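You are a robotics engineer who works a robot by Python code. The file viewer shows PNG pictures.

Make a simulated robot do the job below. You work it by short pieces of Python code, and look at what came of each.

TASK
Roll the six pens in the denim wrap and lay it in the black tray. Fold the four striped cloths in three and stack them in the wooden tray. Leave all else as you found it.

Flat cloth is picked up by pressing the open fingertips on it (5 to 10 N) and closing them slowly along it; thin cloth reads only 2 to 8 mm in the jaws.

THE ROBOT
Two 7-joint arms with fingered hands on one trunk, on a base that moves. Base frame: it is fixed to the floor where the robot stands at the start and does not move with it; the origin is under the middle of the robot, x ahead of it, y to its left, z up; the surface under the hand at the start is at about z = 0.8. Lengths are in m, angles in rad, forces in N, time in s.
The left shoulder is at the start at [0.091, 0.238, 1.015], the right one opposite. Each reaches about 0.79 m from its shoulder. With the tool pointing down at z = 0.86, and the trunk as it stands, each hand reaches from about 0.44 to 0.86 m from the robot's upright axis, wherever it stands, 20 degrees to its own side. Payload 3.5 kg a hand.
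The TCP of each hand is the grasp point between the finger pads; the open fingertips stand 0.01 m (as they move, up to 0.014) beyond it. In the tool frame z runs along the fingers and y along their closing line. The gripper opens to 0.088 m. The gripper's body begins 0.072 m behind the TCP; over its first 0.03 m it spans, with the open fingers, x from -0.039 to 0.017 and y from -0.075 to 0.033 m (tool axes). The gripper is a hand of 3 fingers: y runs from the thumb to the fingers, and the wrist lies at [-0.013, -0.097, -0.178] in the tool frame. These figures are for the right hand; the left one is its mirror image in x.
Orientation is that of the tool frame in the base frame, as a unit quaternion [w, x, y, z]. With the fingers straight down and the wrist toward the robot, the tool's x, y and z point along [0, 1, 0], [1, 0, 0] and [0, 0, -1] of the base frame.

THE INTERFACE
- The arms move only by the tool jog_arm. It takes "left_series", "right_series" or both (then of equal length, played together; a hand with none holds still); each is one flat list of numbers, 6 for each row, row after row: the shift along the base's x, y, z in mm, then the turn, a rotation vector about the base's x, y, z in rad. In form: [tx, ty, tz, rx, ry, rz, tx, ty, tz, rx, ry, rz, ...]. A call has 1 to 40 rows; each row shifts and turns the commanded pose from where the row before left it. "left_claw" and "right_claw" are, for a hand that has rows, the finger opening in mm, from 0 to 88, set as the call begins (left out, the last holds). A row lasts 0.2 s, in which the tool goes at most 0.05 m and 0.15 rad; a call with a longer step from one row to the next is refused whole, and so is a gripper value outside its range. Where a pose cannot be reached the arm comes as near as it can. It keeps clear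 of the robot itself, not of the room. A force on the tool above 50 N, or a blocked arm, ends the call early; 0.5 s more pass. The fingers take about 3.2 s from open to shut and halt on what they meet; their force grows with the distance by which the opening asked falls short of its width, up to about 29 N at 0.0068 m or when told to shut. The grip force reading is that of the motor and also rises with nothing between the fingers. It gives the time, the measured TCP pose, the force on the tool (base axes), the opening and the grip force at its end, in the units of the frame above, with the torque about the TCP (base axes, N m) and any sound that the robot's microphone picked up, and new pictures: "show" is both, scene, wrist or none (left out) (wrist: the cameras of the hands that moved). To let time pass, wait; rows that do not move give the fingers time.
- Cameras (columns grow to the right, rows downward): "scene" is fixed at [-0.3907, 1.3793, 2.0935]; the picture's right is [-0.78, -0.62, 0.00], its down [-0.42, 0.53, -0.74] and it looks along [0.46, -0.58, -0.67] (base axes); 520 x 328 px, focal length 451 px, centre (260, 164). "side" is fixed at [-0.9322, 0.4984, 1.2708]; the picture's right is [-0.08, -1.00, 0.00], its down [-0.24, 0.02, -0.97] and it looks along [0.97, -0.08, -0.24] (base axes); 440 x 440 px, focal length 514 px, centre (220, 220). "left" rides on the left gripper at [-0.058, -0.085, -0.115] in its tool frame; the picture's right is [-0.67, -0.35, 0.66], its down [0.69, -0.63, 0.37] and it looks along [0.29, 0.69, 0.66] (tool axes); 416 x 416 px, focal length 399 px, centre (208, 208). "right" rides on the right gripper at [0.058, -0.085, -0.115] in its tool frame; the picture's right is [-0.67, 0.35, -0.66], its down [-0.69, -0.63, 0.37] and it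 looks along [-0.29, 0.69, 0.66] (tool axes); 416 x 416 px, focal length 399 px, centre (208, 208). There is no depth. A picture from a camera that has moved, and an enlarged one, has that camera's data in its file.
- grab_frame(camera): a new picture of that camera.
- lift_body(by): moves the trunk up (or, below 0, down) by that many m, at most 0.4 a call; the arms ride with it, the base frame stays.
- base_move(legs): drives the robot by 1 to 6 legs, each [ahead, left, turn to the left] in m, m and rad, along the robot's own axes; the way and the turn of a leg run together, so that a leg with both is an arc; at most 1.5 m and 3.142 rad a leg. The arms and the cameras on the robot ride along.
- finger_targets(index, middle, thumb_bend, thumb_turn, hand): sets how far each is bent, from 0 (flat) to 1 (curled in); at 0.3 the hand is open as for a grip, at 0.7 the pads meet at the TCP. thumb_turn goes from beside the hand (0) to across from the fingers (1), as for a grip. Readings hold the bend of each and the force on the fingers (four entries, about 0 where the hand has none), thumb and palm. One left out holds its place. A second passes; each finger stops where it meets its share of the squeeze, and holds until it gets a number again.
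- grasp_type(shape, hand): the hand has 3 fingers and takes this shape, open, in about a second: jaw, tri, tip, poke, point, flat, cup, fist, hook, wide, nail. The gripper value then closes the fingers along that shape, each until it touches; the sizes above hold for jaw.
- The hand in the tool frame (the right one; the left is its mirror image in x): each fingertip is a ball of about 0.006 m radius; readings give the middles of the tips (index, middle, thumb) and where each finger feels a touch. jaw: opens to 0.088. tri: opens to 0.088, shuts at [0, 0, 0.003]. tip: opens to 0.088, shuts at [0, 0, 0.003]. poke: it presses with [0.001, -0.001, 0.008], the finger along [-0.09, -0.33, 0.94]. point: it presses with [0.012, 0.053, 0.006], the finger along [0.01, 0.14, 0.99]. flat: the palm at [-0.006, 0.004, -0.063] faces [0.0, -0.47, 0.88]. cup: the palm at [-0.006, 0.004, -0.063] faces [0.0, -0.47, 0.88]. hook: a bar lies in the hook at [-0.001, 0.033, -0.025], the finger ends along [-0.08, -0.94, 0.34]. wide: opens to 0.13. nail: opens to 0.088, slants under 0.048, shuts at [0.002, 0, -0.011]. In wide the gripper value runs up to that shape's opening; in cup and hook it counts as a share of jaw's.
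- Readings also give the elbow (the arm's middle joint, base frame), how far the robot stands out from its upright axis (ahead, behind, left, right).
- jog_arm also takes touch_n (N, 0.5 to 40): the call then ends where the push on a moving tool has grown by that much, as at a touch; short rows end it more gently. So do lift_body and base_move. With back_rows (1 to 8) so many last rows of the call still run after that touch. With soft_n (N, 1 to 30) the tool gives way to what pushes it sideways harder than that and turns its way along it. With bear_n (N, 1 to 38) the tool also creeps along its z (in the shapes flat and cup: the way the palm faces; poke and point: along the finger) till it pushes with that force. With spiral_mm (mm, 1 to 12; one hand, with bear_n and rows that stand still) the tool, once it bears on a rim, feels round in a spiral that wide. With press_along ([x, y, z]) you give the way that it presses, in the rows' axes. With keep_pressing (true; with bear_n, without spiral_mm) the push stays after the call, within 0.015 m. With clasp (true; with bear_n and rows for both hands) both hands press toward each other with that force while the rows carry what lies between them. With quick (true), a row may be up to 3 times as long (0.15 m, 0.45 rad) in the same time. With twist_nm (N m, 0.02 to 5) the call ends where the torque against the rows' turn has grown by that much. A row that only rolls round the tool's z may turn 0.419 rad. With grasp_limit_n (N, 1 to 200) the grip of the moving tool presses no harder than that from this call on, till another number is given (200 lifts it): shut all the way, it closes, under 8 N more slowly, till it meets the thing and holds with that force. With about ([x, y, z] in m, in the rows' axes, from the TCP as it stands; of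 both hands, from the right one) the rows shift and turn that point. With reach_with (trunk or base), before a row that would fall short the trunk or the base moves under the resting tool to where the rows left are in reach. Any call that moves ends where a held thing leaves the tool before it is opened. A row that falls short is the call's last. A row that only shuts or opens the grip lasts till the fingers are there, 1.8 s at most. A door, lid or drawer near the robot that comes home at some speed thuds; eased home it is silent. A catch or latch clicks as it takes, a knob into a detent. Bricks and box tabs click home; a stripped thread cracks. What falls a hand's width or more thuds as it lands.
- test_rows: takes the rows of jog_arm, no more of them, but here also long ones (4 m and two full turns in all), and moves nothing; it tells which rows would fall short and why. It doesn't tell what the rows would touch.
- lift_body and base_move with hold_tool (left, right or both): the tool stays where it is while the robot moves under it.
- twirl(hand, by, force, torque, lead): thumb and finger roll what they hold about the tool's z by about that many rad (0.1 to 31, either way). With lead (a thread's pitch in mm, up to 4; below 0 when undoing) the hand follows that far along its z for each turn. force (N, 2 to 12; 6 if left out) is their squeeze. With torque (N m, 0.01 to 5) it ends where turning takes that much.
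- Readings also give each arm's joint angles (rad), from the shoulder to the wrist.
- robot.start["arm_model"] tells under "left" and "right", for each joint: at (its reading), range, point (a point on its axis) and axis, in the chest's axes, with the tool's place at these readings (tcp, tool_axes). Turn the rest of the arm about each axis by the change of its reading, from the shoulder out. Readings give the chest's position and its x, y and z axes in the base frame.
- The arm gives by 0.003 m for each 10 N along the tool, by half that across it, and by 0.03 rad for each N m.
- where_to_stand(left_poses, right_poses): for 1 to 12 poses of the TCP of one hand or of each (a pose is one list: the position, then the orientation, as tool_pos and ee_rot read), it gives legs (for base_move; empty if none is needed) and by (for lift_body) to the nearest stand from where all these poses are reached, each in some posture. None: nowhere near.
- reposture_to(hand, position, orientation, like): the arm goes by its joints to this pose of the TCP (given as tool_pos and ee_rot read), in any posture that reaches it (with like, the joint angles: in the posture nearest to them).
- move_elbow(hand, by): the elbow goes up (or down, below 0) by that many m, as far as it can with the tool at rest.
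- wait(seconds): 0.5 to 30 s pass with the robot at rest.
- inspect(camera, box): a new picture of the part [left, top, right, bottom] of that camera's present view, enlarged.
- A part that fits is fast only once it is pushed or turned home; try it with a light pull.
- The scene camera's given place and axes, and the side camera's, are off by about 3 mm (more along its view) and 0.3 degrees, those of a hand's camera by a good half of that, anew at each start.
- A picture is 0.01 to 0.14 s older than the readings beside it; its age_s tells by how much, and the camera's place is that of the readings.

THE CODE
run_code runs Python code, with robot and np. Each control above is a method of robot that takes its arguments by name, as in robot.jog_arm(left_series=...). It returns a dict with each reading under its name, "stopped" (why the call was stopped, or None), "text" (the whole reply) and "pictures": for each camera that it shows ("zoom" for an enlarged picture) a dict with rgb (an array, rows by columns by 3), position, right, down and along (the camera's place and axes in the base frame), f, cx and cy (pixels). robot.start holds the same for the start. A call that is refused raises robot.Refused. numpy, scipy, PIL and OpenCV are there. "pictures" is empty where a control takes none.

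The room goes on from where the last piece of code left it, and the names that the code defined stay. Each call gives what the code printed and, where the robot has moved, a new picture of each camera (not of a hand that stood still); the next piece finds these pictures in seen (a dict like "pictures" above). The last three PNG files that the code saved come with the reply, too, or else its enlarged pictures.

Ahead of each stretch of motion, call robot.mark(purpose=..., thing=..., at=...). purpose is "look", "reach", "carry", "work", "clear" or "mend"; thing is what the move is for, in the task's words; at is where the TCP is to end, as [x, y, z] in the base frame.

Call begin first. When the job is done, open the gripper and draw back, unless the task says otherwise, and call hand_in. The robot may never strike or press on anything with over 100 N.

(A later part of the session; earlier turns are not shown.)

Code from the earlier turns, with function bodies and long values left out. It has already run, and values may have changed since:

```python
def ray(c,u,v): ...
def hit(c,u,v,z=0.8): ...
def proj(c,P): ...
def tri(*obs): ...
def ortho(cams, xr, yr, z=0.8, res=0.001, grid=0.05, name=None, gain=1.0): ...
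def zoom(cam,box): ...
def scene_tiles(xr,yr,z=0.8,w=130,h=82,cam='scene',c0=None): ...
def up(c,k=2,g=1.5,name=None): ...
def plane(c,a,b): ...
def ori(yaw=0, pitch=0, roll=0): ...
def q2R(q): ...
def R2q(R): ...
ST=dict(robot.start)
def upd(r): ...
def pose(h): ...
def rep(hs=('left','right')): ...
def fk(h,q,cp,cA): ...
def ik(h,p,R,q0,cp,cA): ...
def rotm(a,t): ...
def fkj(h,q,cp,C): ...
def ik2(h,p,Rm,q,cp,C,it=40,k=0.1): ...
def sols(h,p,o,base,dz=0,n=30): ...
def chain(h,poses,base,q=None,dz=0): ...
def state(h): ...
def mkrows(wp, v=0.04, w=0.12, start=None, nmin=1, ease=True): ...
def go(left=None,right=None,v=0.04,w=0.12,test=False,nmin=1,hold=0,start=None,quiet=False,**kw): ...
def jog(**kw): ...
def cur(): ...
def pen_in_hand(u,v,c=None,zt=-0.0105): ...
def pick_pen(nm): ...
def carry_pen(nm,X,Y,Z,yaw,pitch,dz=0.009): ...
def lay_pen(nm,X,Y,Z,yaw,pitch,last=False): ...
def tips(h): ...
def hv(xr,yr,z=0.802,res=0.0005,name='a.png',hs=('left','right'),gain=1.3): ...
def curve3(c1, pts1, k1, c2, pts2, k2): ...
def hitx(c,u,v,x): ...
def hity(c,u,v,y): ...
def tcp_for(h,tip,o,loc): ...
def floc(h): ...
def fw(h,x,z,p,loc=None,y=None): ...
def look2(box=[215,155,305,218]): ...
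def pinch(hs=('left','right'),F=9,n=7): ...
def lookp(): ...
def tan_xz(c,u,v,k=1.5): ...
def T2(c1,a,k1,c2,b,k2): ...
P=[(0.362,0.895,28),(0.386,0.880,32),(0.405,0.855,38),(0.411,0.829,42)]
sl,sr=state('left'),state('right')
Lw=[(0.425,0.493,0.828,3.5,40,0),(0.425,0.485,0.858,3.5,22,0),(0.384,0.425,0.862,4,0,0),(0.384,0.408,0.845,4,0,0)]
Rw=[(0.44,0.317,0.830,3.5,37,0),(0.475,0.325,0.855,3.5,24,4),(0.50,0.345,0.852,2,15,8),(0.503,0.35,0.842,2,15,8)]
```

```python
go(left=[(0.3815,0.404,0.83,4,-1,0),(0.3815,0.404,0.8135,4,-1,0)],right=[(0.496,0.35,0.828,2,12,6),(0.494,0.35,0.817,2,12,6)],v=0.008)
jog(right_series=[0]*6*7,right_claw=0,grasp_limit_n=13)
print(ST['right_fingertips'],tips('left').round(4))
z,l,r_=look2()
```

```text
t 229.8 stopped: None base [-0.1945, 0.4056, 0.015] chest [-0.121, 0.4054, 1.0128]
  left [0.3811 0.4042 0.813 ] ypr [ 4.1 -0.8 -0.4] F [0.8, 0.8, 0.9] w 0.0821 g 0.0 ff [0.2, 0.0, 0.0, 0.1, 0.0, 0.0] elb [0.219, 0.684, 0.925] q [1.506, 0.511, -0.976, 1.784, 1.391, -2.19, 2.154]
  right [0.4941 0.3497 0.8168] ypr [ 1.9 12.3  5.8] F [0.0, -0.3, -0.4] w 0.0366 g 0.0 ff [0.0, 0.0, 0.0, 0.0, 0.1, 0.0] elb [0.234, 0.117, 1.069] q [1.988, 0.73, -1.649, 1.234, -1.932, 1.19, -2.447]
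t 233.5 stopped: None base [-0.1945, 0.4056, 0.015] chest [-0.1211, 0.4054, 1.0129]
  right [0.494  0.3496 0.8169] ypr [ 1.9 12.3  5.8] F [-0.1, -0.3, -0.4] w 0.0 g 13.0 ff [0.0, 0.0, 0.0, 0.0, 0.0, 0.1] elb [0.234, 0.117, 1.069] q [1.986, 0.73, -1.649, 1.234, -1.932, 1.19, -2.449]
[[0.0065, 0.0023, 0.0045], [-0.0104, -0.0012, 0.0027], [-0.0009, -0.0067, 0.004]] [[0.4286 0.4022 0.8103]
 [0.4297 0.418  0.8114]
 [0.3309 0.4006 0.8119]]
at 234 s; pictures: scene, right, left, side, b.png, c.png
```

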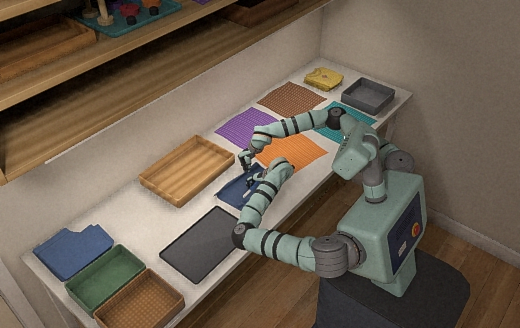

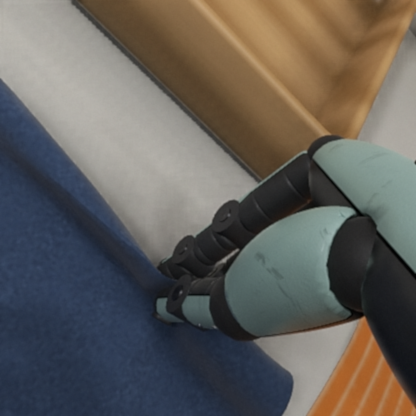

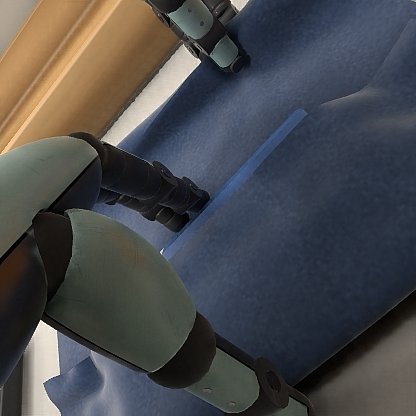

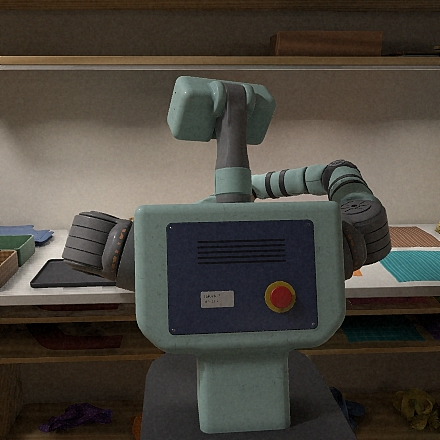

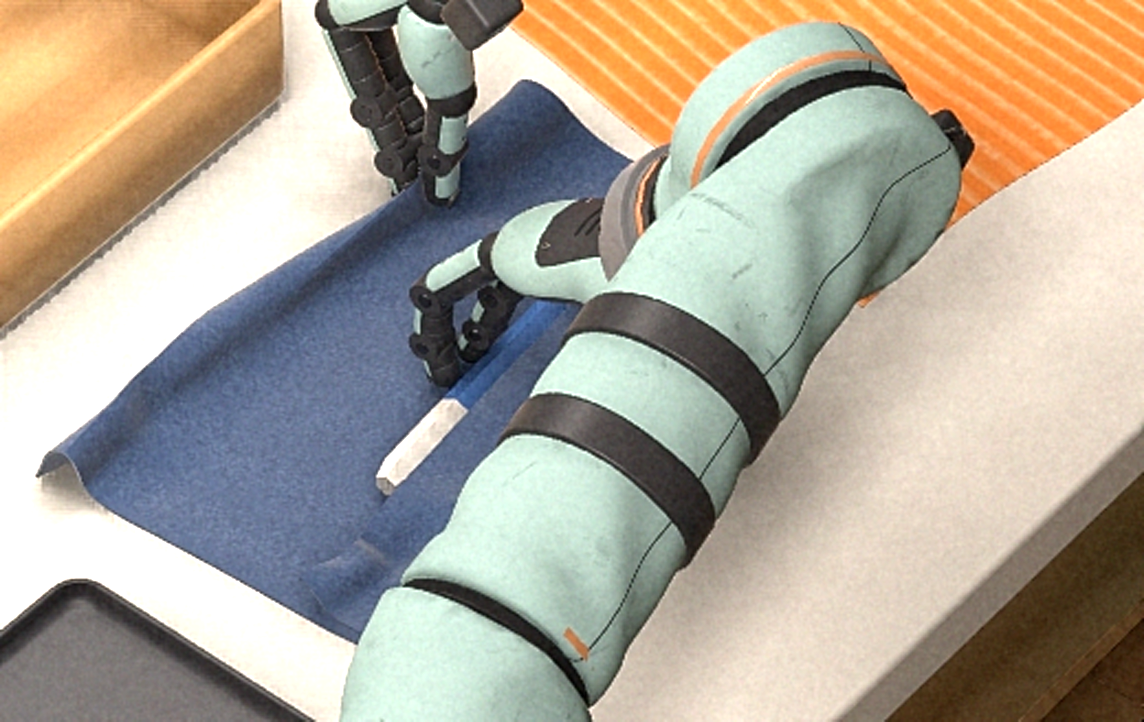

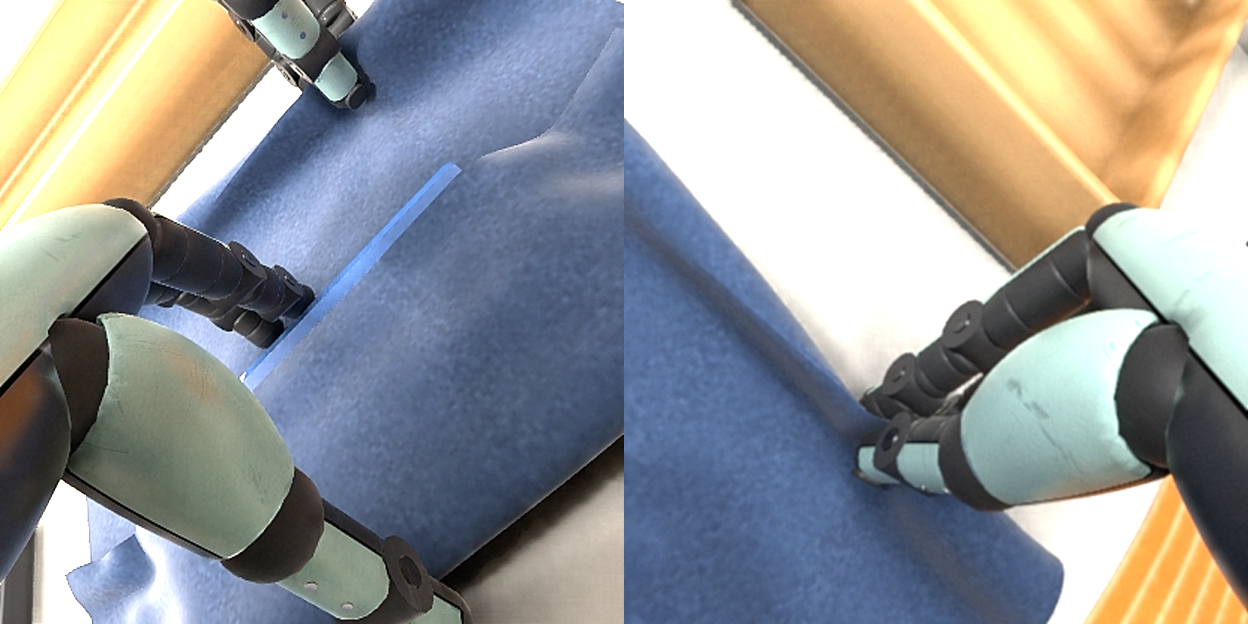

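```python
robot.mark(purpose='work',thing='pens in the denim wrap',at=[0.361,0.403,0.813])
jog(left_series=[-2.4,-0.2,0.05,0,0,0]*9+[0]*6*2,left_claw=43,grasp_limit_n=12)
print(ST['right_fingertips'],tips('left').round(4))
z,l,r_=look2()
hv((0.31,0.56),(0.26,0.56),z=0.81,gain=1.8)
```

```text
t 235.3 stopped: stopped in row 8 (left hand): the held thing left the tool; the commanded pose is now the measured one base [-0.1945, 0.4056, 0.015] chest [-0.1211, 0.4054, 1.0129]
  left [0.3629 0.4022 0.814 ] ypr [ 4.1 -0.9 -0.3] F [1.0, -1.1, -3.0] w 0.0688 g 12.2 ff [7.1, 5.6, 0.0, 0.1, 9.5, 0.0] elb [0.219, 0.685, 0.926] q [1.51, 0.517, -0.995, 1.85, 1.442, -2.251, 2.246]
[[0.0065, 0.0023, 0.0045], [-0.0104, -0.0012, 0.0027], [-0.0009, -0.0067, 0.004]] [[0.4049 0.4006 0.8107]
 [0.4045 0.4144 0.811 ]
 [0.3254 0.3992 0.8095]]
at 238 s; pictures: scene, left, side, b.png, c.png, a.png
```

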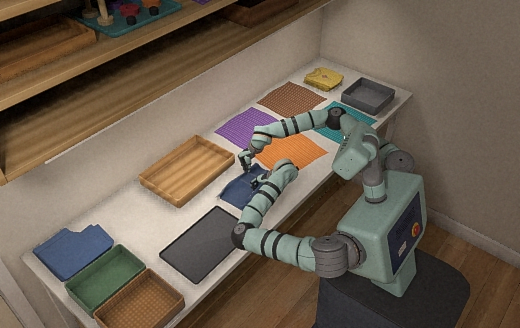

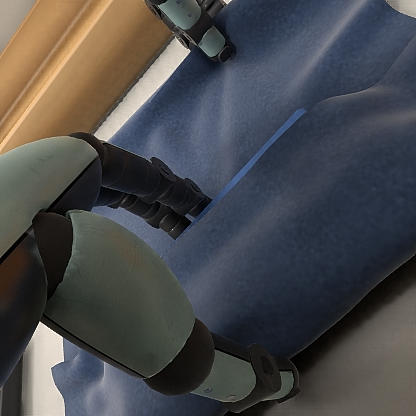

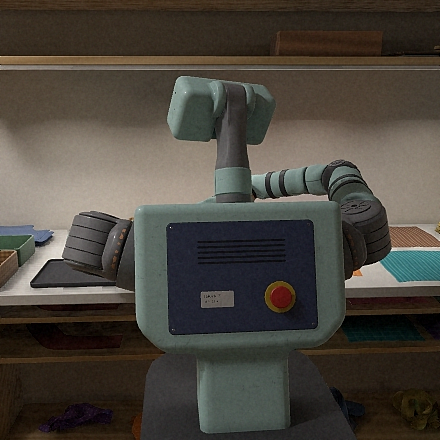

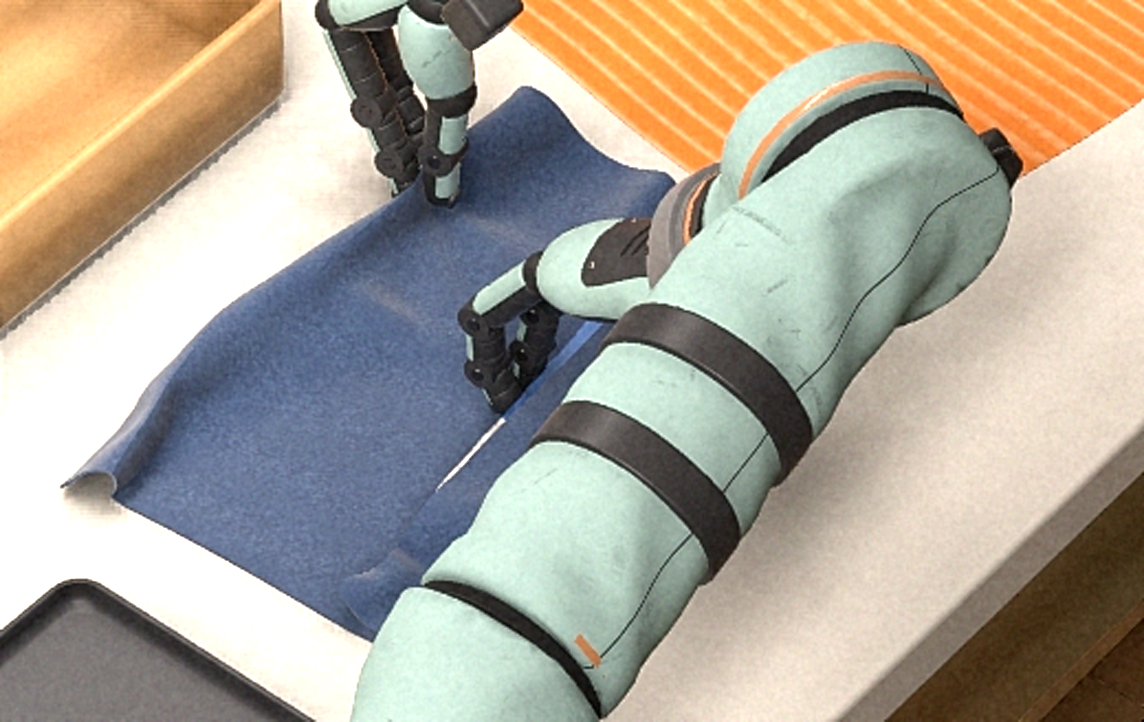

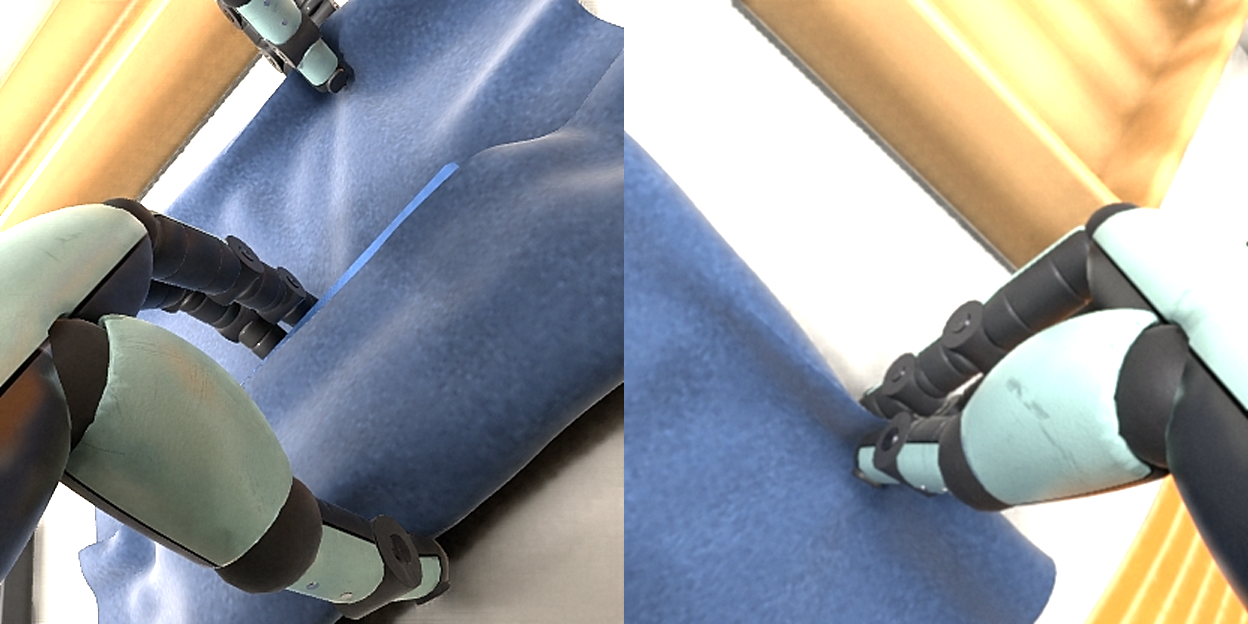

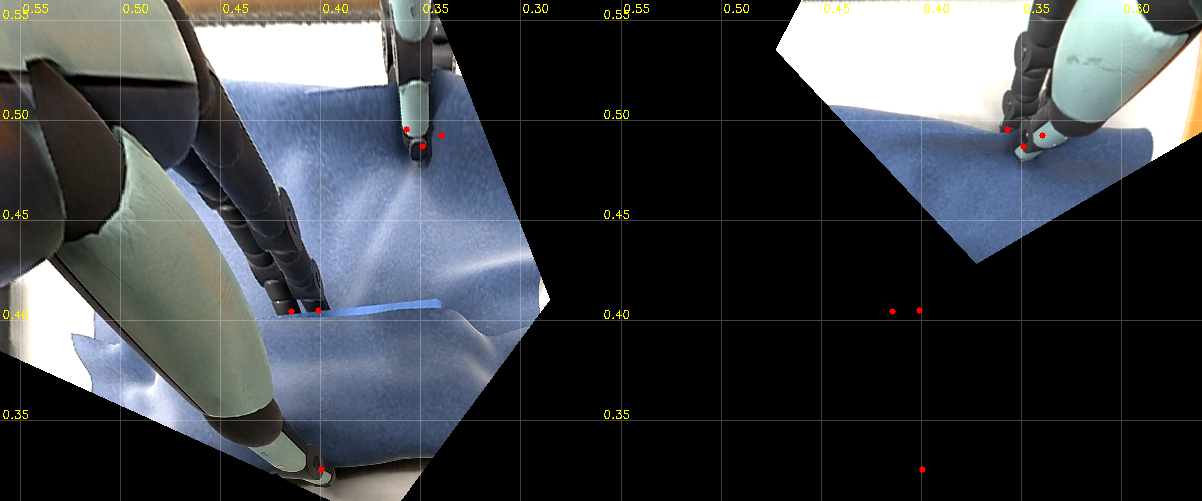

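```python
jog(left_series=[0.5,0,-0.5,0,0,0]*3+[0]*6*3,left_claw=50,grasp_limit_n=22)
print(ST['right_fingertips'],tips('left').round(4),ST.get('left_touch'))
z,l,r_=look2()
```

```text
t 247.2 stopped: None base [-0.1945, 0.4056, 0.015] chest [-0.1212, 0.4054, 1.0129]
  left [0.3646 0.4022 0.8126] ypr [ 4.1 -0.8 -0.4] F [0.5, 0.2, 1.5] w 0.0644 g 22.5 ff [14.0, 8.6, 0.0, 0.1, 19.8, 0.0] elb [0.219, 0.685, 0.925] q [1.506, 0.515, -0.995, 1.841, 1.433, -2.243, 2.234]
[[0.0065, 0.0023, 0.0045], [-0.0104, -0.0012, 0.0027], [-0.0009, -0.0067, 0.004]] [[0.406  0.4001 0.8093]
 [0.4049 0.4143 0.8096]
 [0.3268 0.3983 0.8091]] [[-0.005, 0.0383, 0.002], [0.0088, 0.0373, 0.0025], [-0.0004, -0.0354, 0.0028]]
at 249 s; pictures: scene, left, side, b.png, c.png
```

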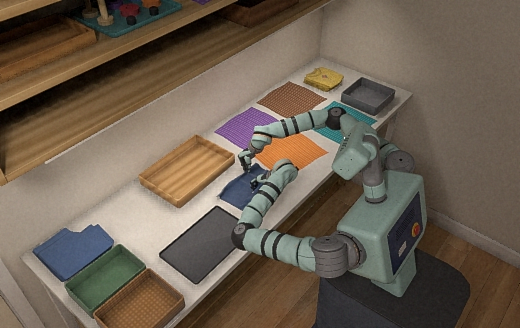

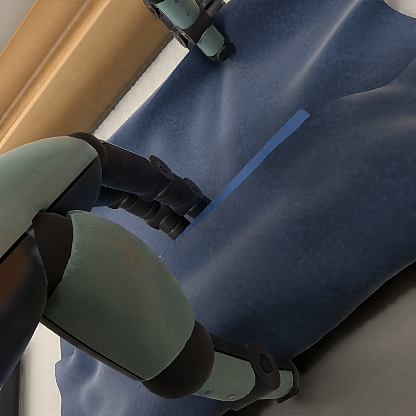

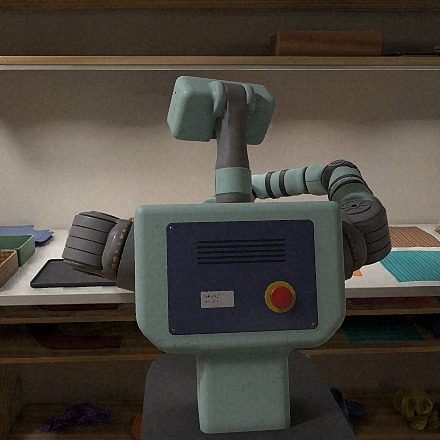

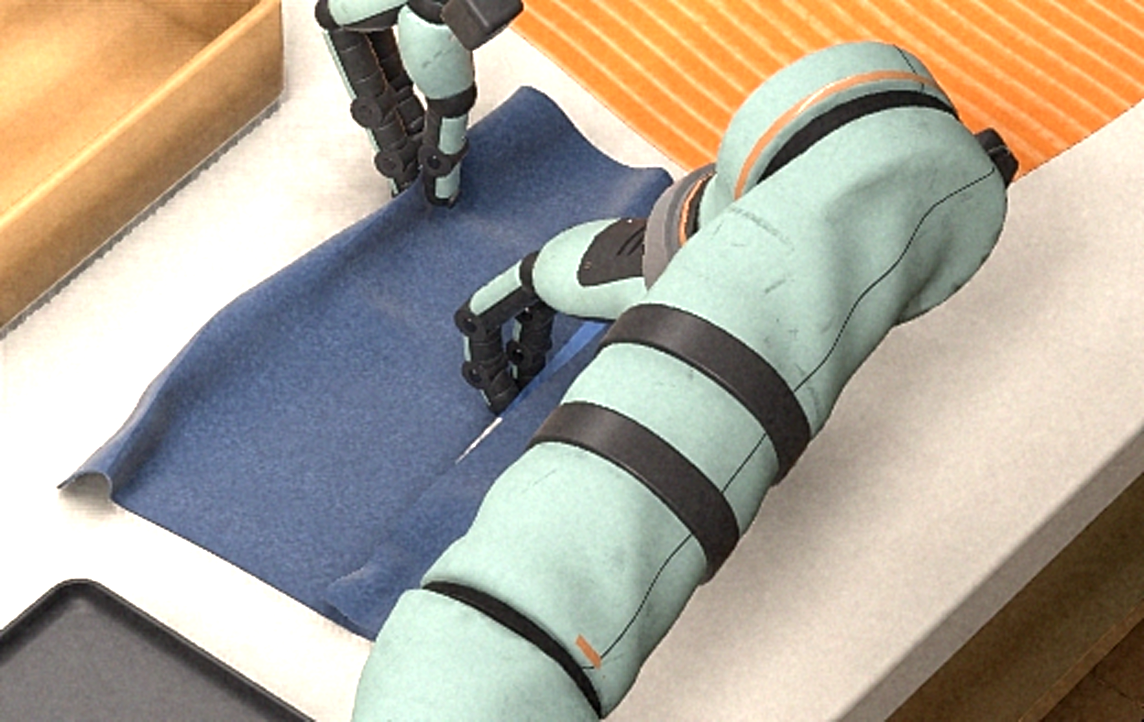

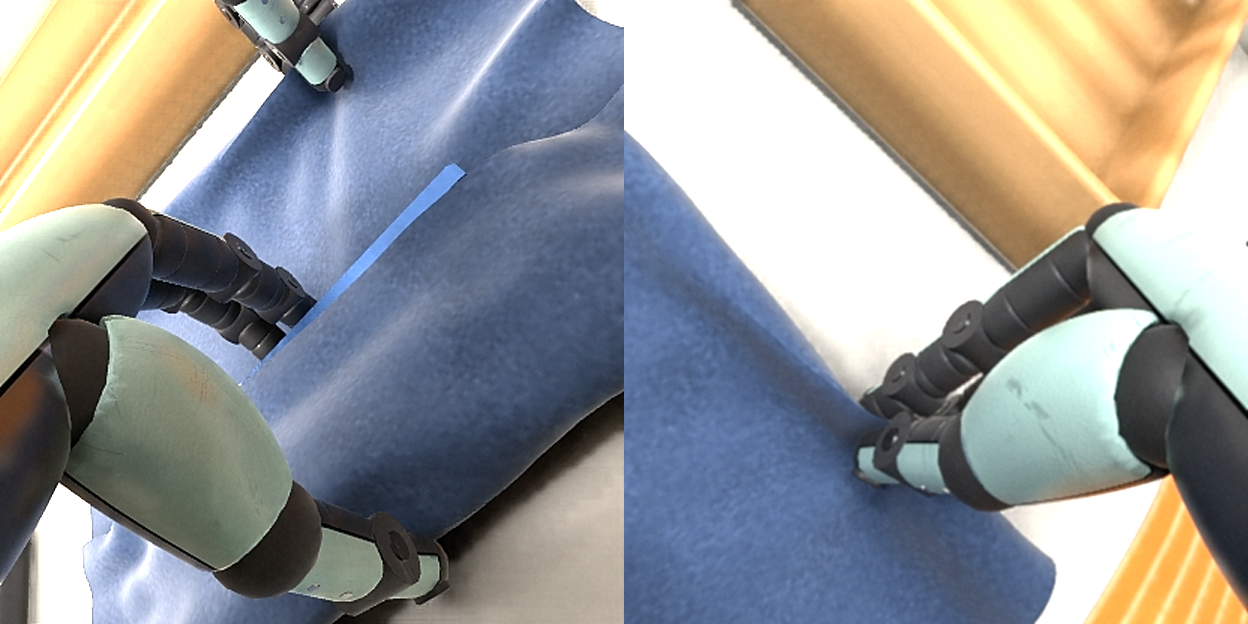

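```python
jog(left_series=[0.5,0,3.5,0,0,0]*3,grasp_limit_n=6)
print(tips('left').round(4))
jog(left_series=[0]*6*8,left_claw=43,grasp_limit_n=1)
print(ST['right_fingertips'],tips('left').round(4),ST.get('left_touch'))
z,l,r_=look2()
```

```text
t 252.9 stopped: None base [-0.1945, 0.4056, 0.015] chest [-0.121, 0.4053, 1.0128]
  left [0.3661 0.4018 0.8227] ypr [ 4.1 -0.8 -0.2] F [-0.1, -0.7, -2.4] w 0.0655 g 6.8 ff [4.9, 4.9, 0.0, 0.0, 7.0, 0.0] elb [0.221, 0.684, 0.933] q [1.529, 0.518, -0.986, 1.838, 1.466, -2.26, 2.243]
[[0.4074 0.4003 0.8202]
 [0.4064 0.4139 0.8197]
 [0.3269 0.399  0.8202]]
t 259.7 stopped: None base [-0.1945, 0.4056, 0.015] chest [-0.121, 0.4054, 1.0129]
  left [0.366  0.4017 0.8227] ypr [ 4.1 -0.8 -0.2] F [-0.2, -0.7, -2.4] w 0.0659 g 1.1 ff [1.5, 2.9, 0.0, 0.1, 3.2, 0.0] elb [0.221, 0.684, 0.932] q [1.529, 0.518, -0.986, 1.838, 1.466, -2.26, 2.243]
[[0.0065, 0.0023, 0.0045], [-0.0104, -0.0012, 0.0027], [-0.0009, -0.0067, 0.004]] [[0.4084 0.4    0.8201]
 [0.4072 0.4146 0.8197]
 [0.3262 0.398  0.8203]] [[-0.0059, 0.0377, 0.0023], [0.0091, 0.0371, 0.0031], [-0.0006, -0.0339, 0.0022]]
at 261 s; pictures: scene, left, side, b.png, c.png
```

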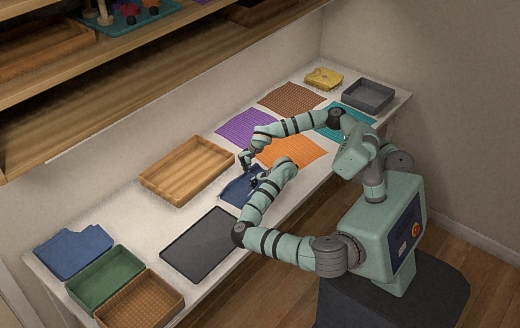

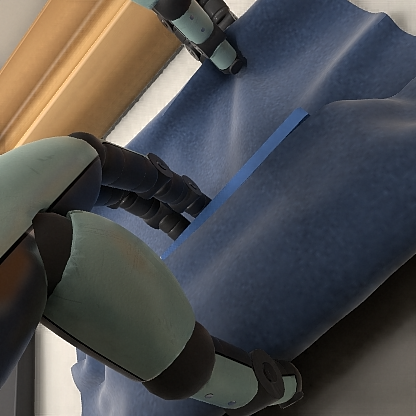

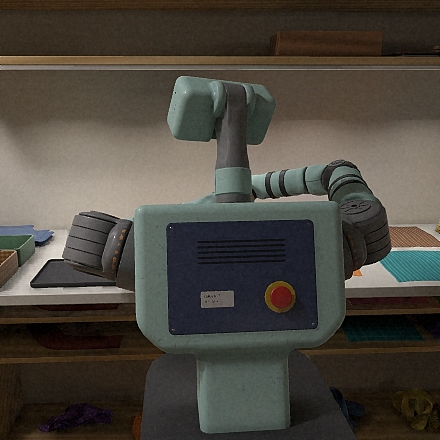

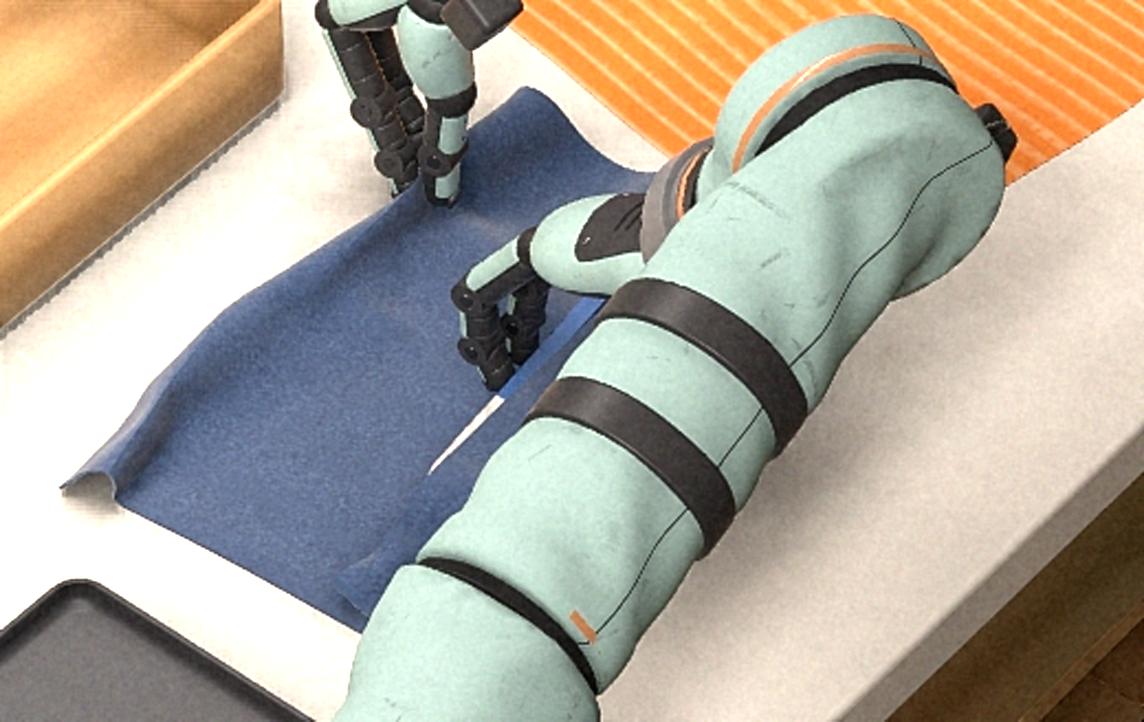

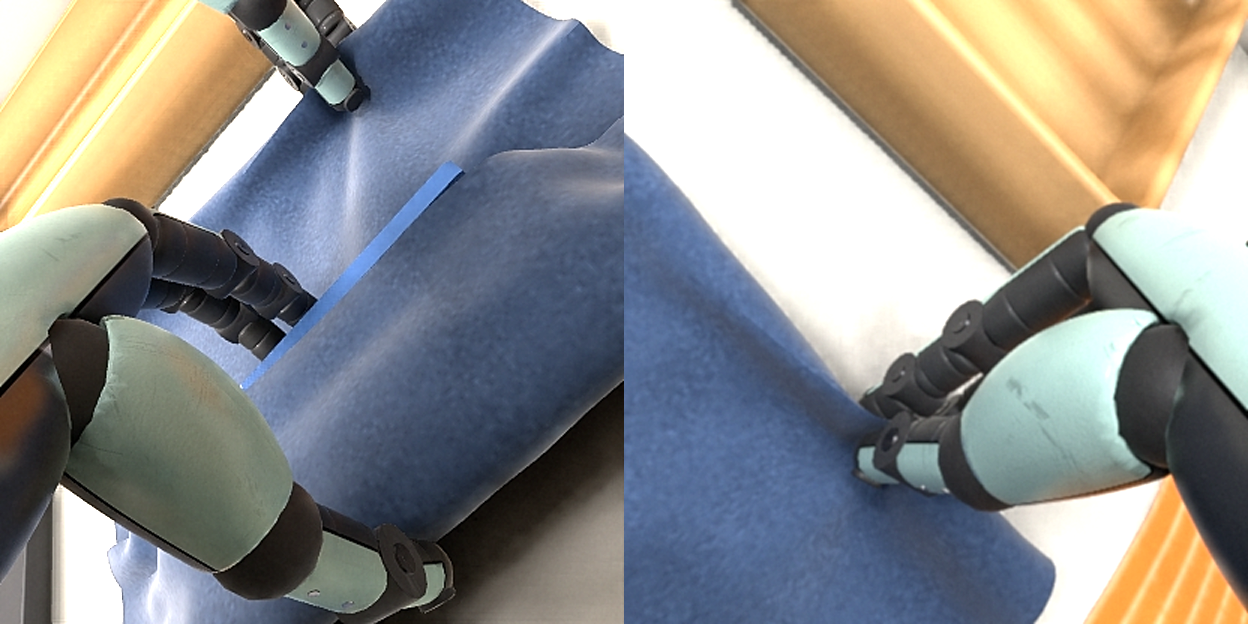

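```python
jog(left_series=[0,0,-3.3,0,0,0]*3)
jog(left_series=[0]*6*3,right_series=[0]*6*3,left_claw=75,right_claw=30,grasp_limit_n=13)
robot.mark(purpose='reach',thing='denim wrap',at=[0.29,0.40,0.814])
sl=state('left')
go(left=[sl+[0,0,0.032,0,0,0]],right=[(0.494,0.352,0.842,2,13,5)],v=0.015,quiet=True)
go(left=[(0.33,0.40,0.85,3,0,0),(0.292,0.40,0.838,3,2,0)],right=[(0.494,0.38,0.846,2,15,5),(0.494,0.402,0.84,2,15,5)],nmin=7,left_claw=40,right_claw=36)
print(tips('left').round(4),tips('right').round(4))
z,l,r_=look2()
hv((0.30,0.56),(0.26,0.56),z=0.81,gain=1.8)
```

```text
t 264.2 stopped: None base [-0.1945, 0.4056, 0.015] chest [-0.121, 0.4054, 1.0128]
  left [0.3657 0.4022 0.8128] ypr [ 4.1 -0.8 -0.2] F [0.3, 0.3, 0.1] w 0.0659 g 1.4 ff [1.5, 3.0, 0.1, 0.0, 3.2, 0.1] elb [0.219, 0.685, 0.926] q [1.51, 0.515, -0.995, 1.838, 1.433, -2.241, 2.231]
t 265.9 stopped: None base [-0.1945, 0.4056, 0.015] chest [-0.1211, 0.4054, 1.0129]
  left [0.3656 0.4022 0.8131] ypr [ 4.1 -0.8 -0.2] F [0.0, 0.3, 0.8] w 0.0733 g 0.1 ff [0.0, 0.1, 0.0, 0.1, 0.1, 0.0] elb [0.219, 0.685, 0.926] q [1.51, 0.517, -0.995, 1.838, 1.433, -2.241, 2.231]
  right [0.494  0.3496 0.8169] ypr [ 1.9 12.3  5.8] F [-0.1, -0.4, -0.4] w 0.03 g 0.0 ff [0.0, 0.0, 0.0, 0.1, 0.0, 0.0] elb [0.234, 0.117, 1.069] q [1.986, 0.73, -1.649, 1.232, -1.932, 1.19, -2.449]
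t 268.9 stopped: None base [-0.1945, 0.4056, 0.015] chest [-0.121, 0.4056, 1.0124]
  left [0.2918 0.4002 0.8385] ypr [ 3.1  1.8 -0.1] F [1.5, -0.7, -0.4] w 0.0389 g 0.0 ff [0.1, 0.0, 0.0, 0.1, 0.0, 0.1] elb [0.229, 0.689, 0.972] q [1.656, 0.579, -1.096, 2.072, 1.782, -2.407, 2.606]
  right [0.4943 0.4022 0.8403] ypr [ 2.4 15.   5.4] F [1.1, -2.7, -1.0] w 0.0348 g 0.1 ff [0.1, 0.1, 0.0, 0.0, 0.0, 0.0] elb [0.238, 0.171, 1.074] q [2.051, 0.562, -1.639, 1.033, -1.857, 1.3, -2.553]
[[0.3167 0.3964 0.8347]
 [0.3167 0.4105 0.8345]
 [0.2658 0.3984 0.8366]] [[0.5167 0.4088 0.8307]
 [0.517  0.3945 0.8309]
 [0.4713 0.4009 0.8432]]
at 269 s; pictures: scene, right, left, side, b.png, c.png, a.png
```

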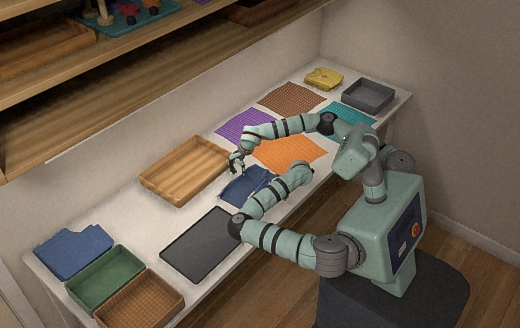

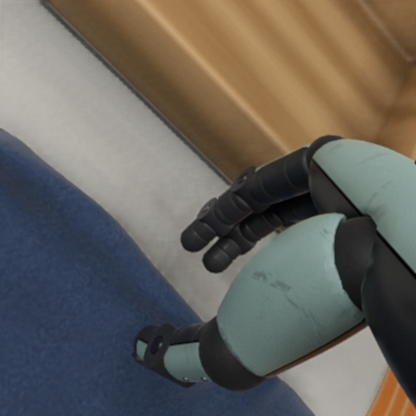

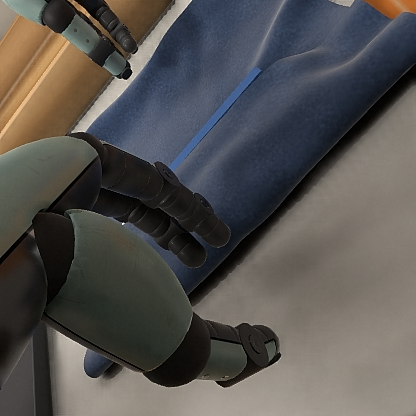

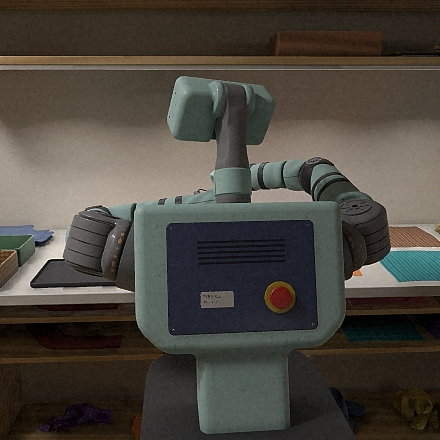

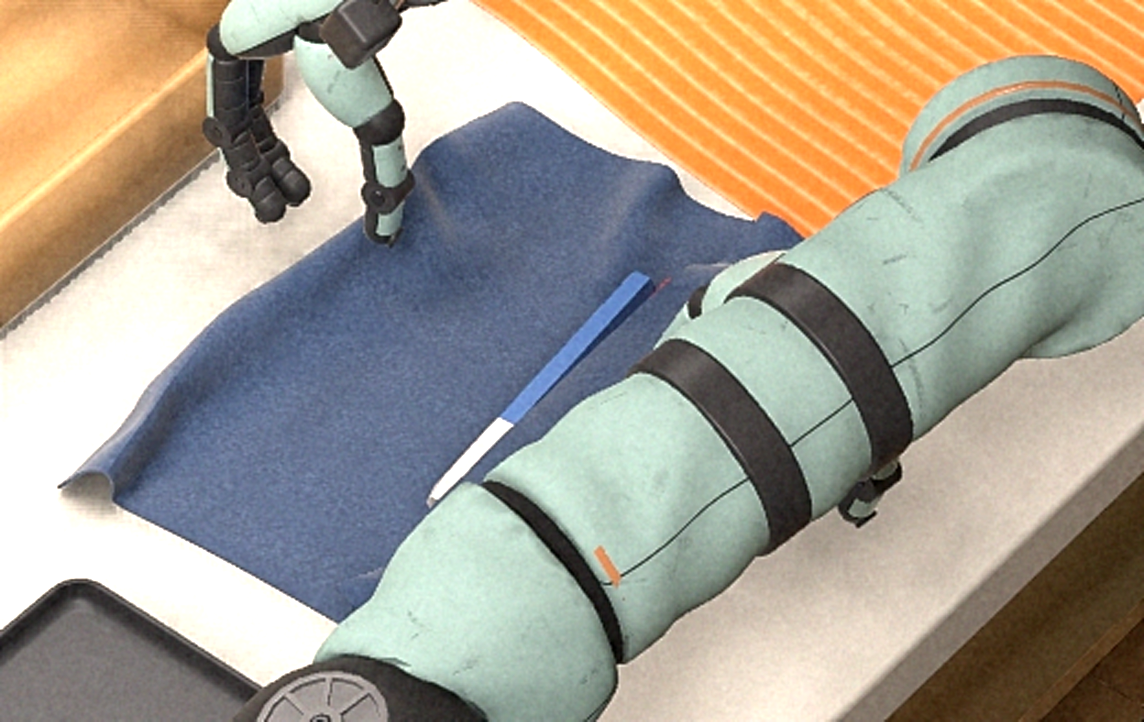

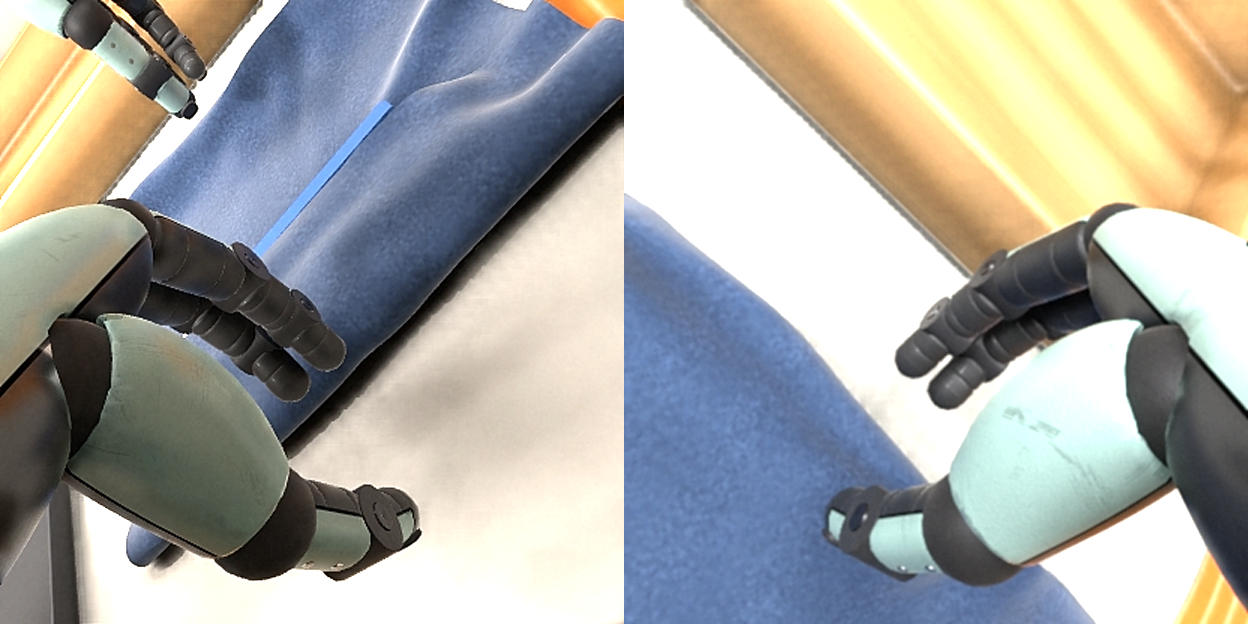

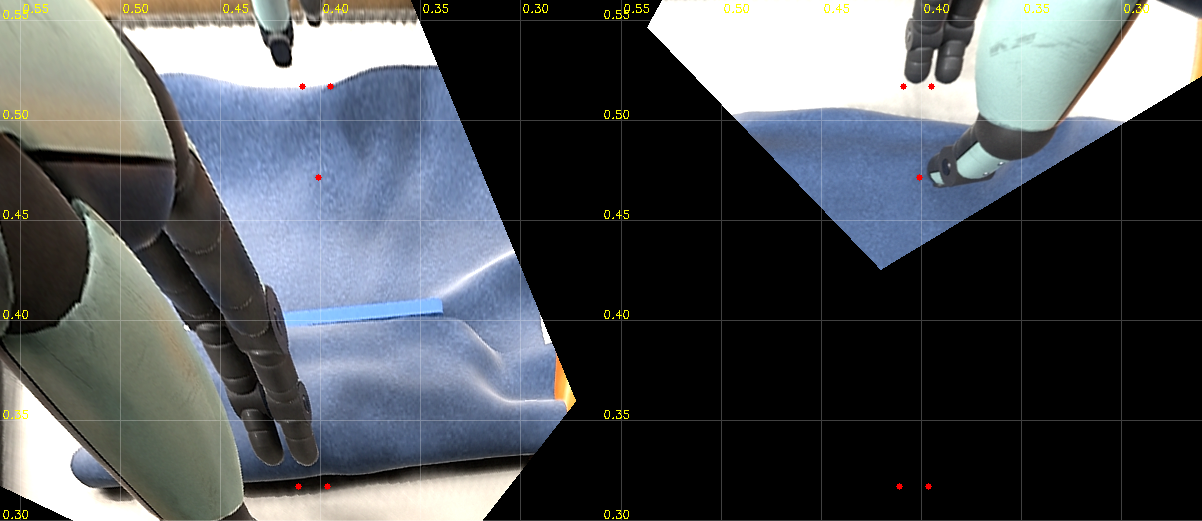

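```python
go(left=[(0.290,0.398,0.825,3,2,0),(0.296,0.398,0.8135,3,2,0)],right=[(0.493,0.402,0.828,3,13,3),(0.492,0.402,0.8155,3,12,2)],v=0.008)
robot.mark(purpose='work',thing='denim wrap, far edge',at=[0.40,0.402,0.91])
jog(right_series=[0]*6*7,right_claw=0,grasp_limit_n=13)
print(ST['right_fingertips'])
Rw=[(0.482,0.402,0.845,3,18,5),(0.448,0.402,0.882,3,28,8),(0.408,0.402,0.903,3,32,10)]
go(right=Rw,test=True)
go(right=Rw+[(0.39,0.402,0.94,3,32,10)],test=True)
lookp()
```

```text
t 271.0 stopped: None base [-0.1945, 0.4056, 0.015] chest [-0.121, 0.4056, 1.0124]
  left [0.2959 0.3978 0.8133] ypr [2.7 2.1 0.4] F [-0.8, -0.6, -0.2] w 0.0392 g 0.1 ff [0.0, 0.1, 0.0, 0.1, 0.1, 0.0] elb [0.225, 0.687, 0.949] q [1.588, 0.552, -1.108, 2.044, 1.681, -2.375, 2.545]
  right [0.4913 0.4015 0.8155] ypr [ 2.8 12.1  1.9] F [1.3, -2.5, 0.5] w 0.0348 g 0.1 ff [0.0, 0.0, 0.0, 0.1, 0.1, 0.0] elb [0.239, 0.172, 1.068] q [2.037, 0.553, -1.686, 1.101, -1.941, 1.248, -2.461]
t 274.3 stopped: None base [-0.1945, 0.4056, 0.015] chest [-0.121, 0.4056, 1.0124]
  right [0.4913 0.402  0.8158] ypr [ 2.8 12.1  1.9] F [0.9, -3.7, 1.3] w 0.0 g 13.2 ff [0.0, 0.1, 0.0, 0.0, 0.0, 0.0] elb [0.239, 0.172, 1.069] q [2.037, 0.553, -1.684, 1.1, -1.939, 1.25, -2.463]
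[[0.0042, 0.0018, 0.0029], [-0.0081, 0.0018, 0.0044], [-0.0022, -0.0072, 0.003]]
5 rows: every row is in reach
right fingertips at the last pose, as now bent (base frame): [[0.407, 0.406, 0.9], [0.407, 0.395, 0.897], [0.4, 0.4, 0.904]]
6 rows: every row is in reach
right fingertips at the last pose, as now bent (base frame): [[0.389, 0.406, 0.937], [0.389, 0.395, 0.934], [0.381, 0.4, 0.941]]
at 274 s; pictures: scene, right, left, side, c.png
```

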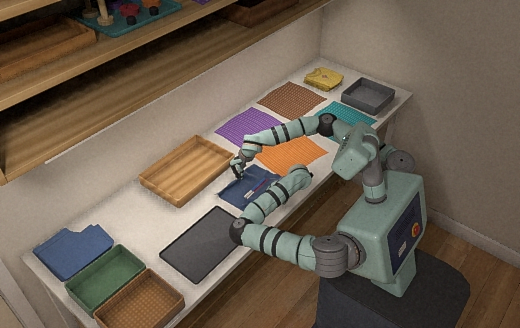

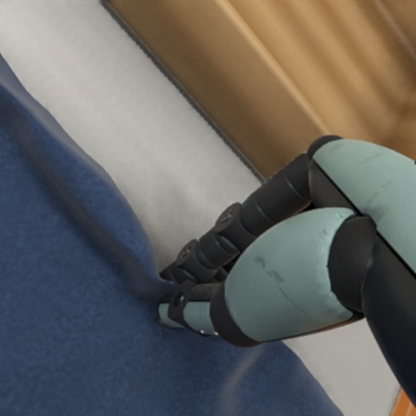

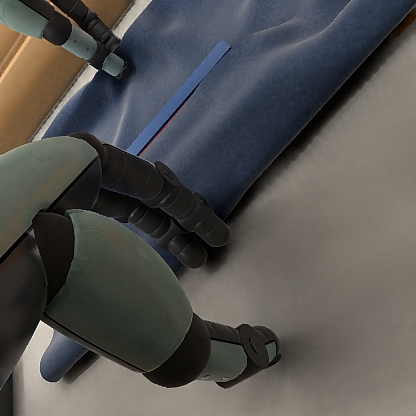

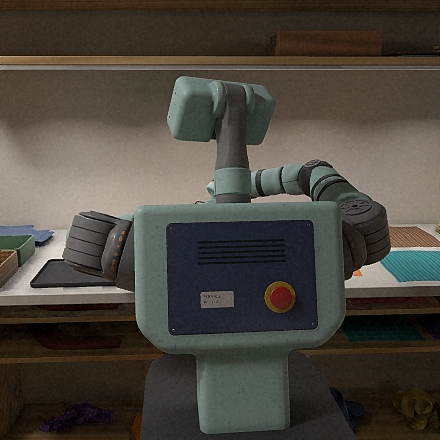

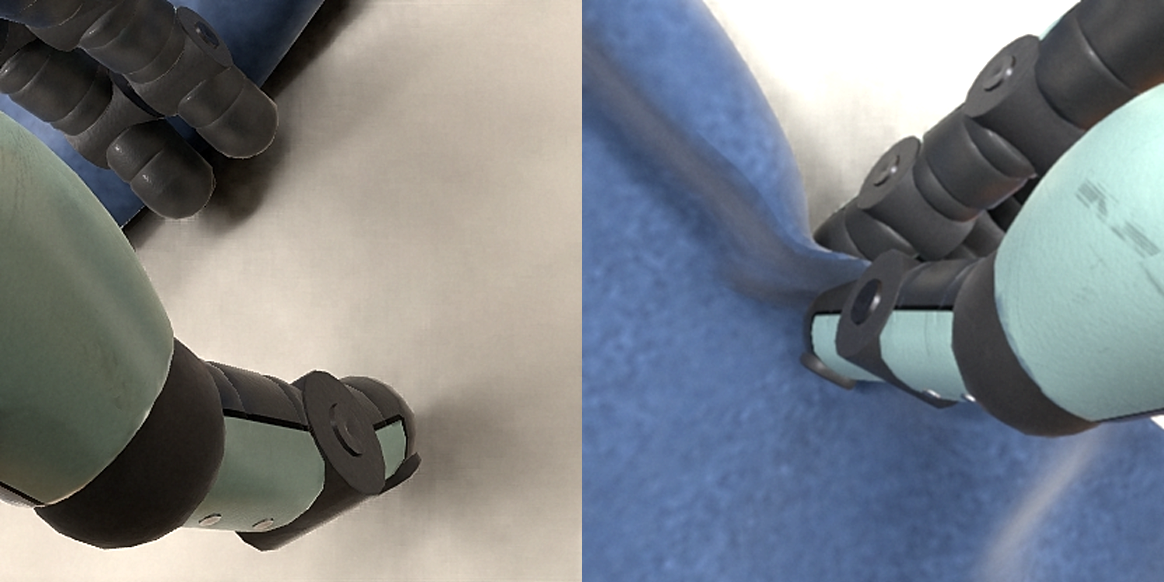

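```python
print(state('left')); print(state('right'))
z,l,r_=look2([220,90,340,210])
```

```text
[0.2958     0.398      0.813      2.68259475 2.09957092 0.37355693]
[ 0.4913      0.402       0.8158      2.81262534 12.13290862  1.92890333]
at 274 s; pictures: b.png, c.png
```

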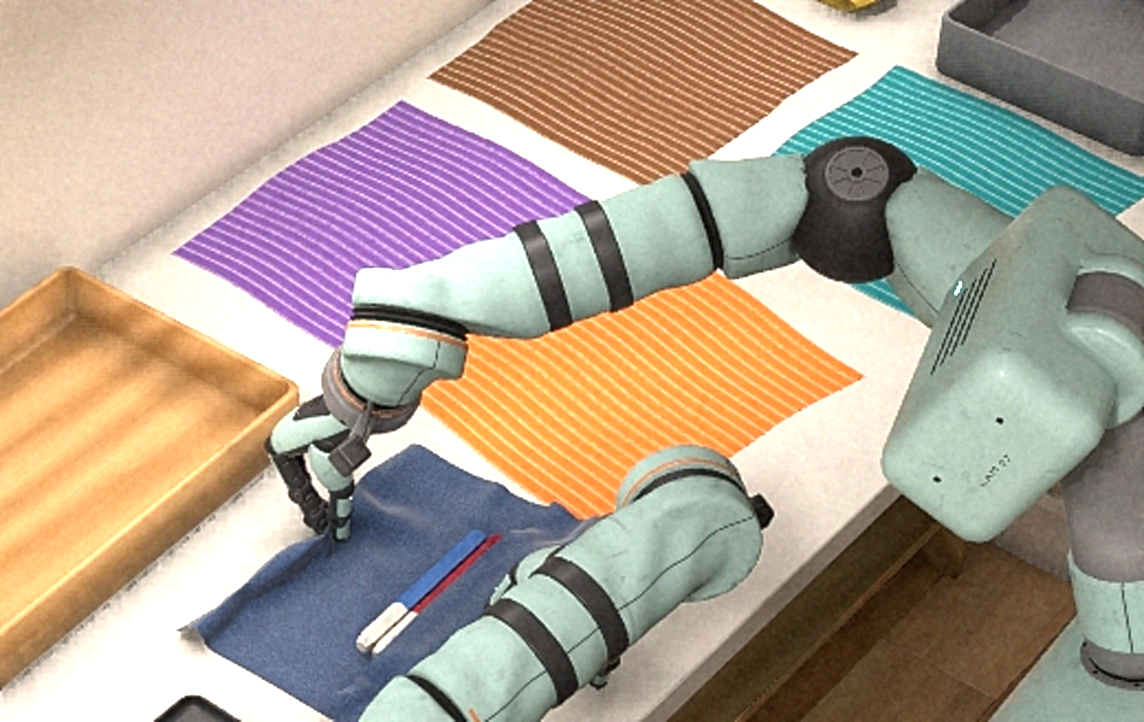

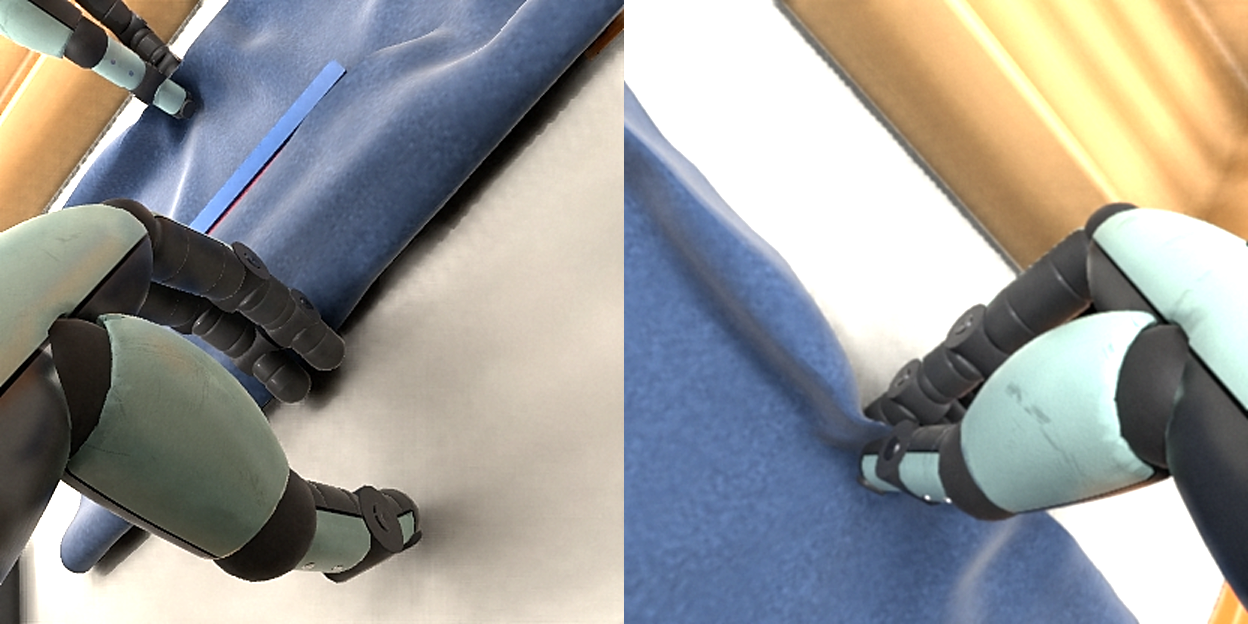

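```python
robot.mark(purpose='work',thing='denim wrap',at=[0.40,0.402,0.91])
Rw=[(0.482,0.402,0.845,3,18,5),(0.448,0.402,0.882,3,28,8),(0.408,0.402,0.903,3,32,10)]
go(right=Rw,v=0.025,w=0.1)
print(ST['right_fingertips'],ST['left_ft_force'])
z,l,r_=look2([225,150,305,215])
```

```text
t 276.3 stopped: None base [-0.1945, 0.4056, 0.015] chest [-0.1209, 0.4056, 1.0123]
  right [0.4075 0.4019 0.9027] ypr [ 3.2 32.   9.8] F [-1.1, -3.0, -0.8] w 0.0 g 12.9 ff [0.0, 0.1, 0.1, 0.1, 0.1, 0.0] elb [0.227, 0.141, 1.114] q [2.149, 0.693, -1.59, 1.218, -1.663, 1.59, -2.615]
[[0.005, 0.0021, 0.0028], [-0.0081, 0.0018, 0.0044], [-0.0006, -0.0061, 0.0036]] [-0.4, -1.0, -0.3]
at 277 s; pictures: scene, right, side, b.png, c.png
```

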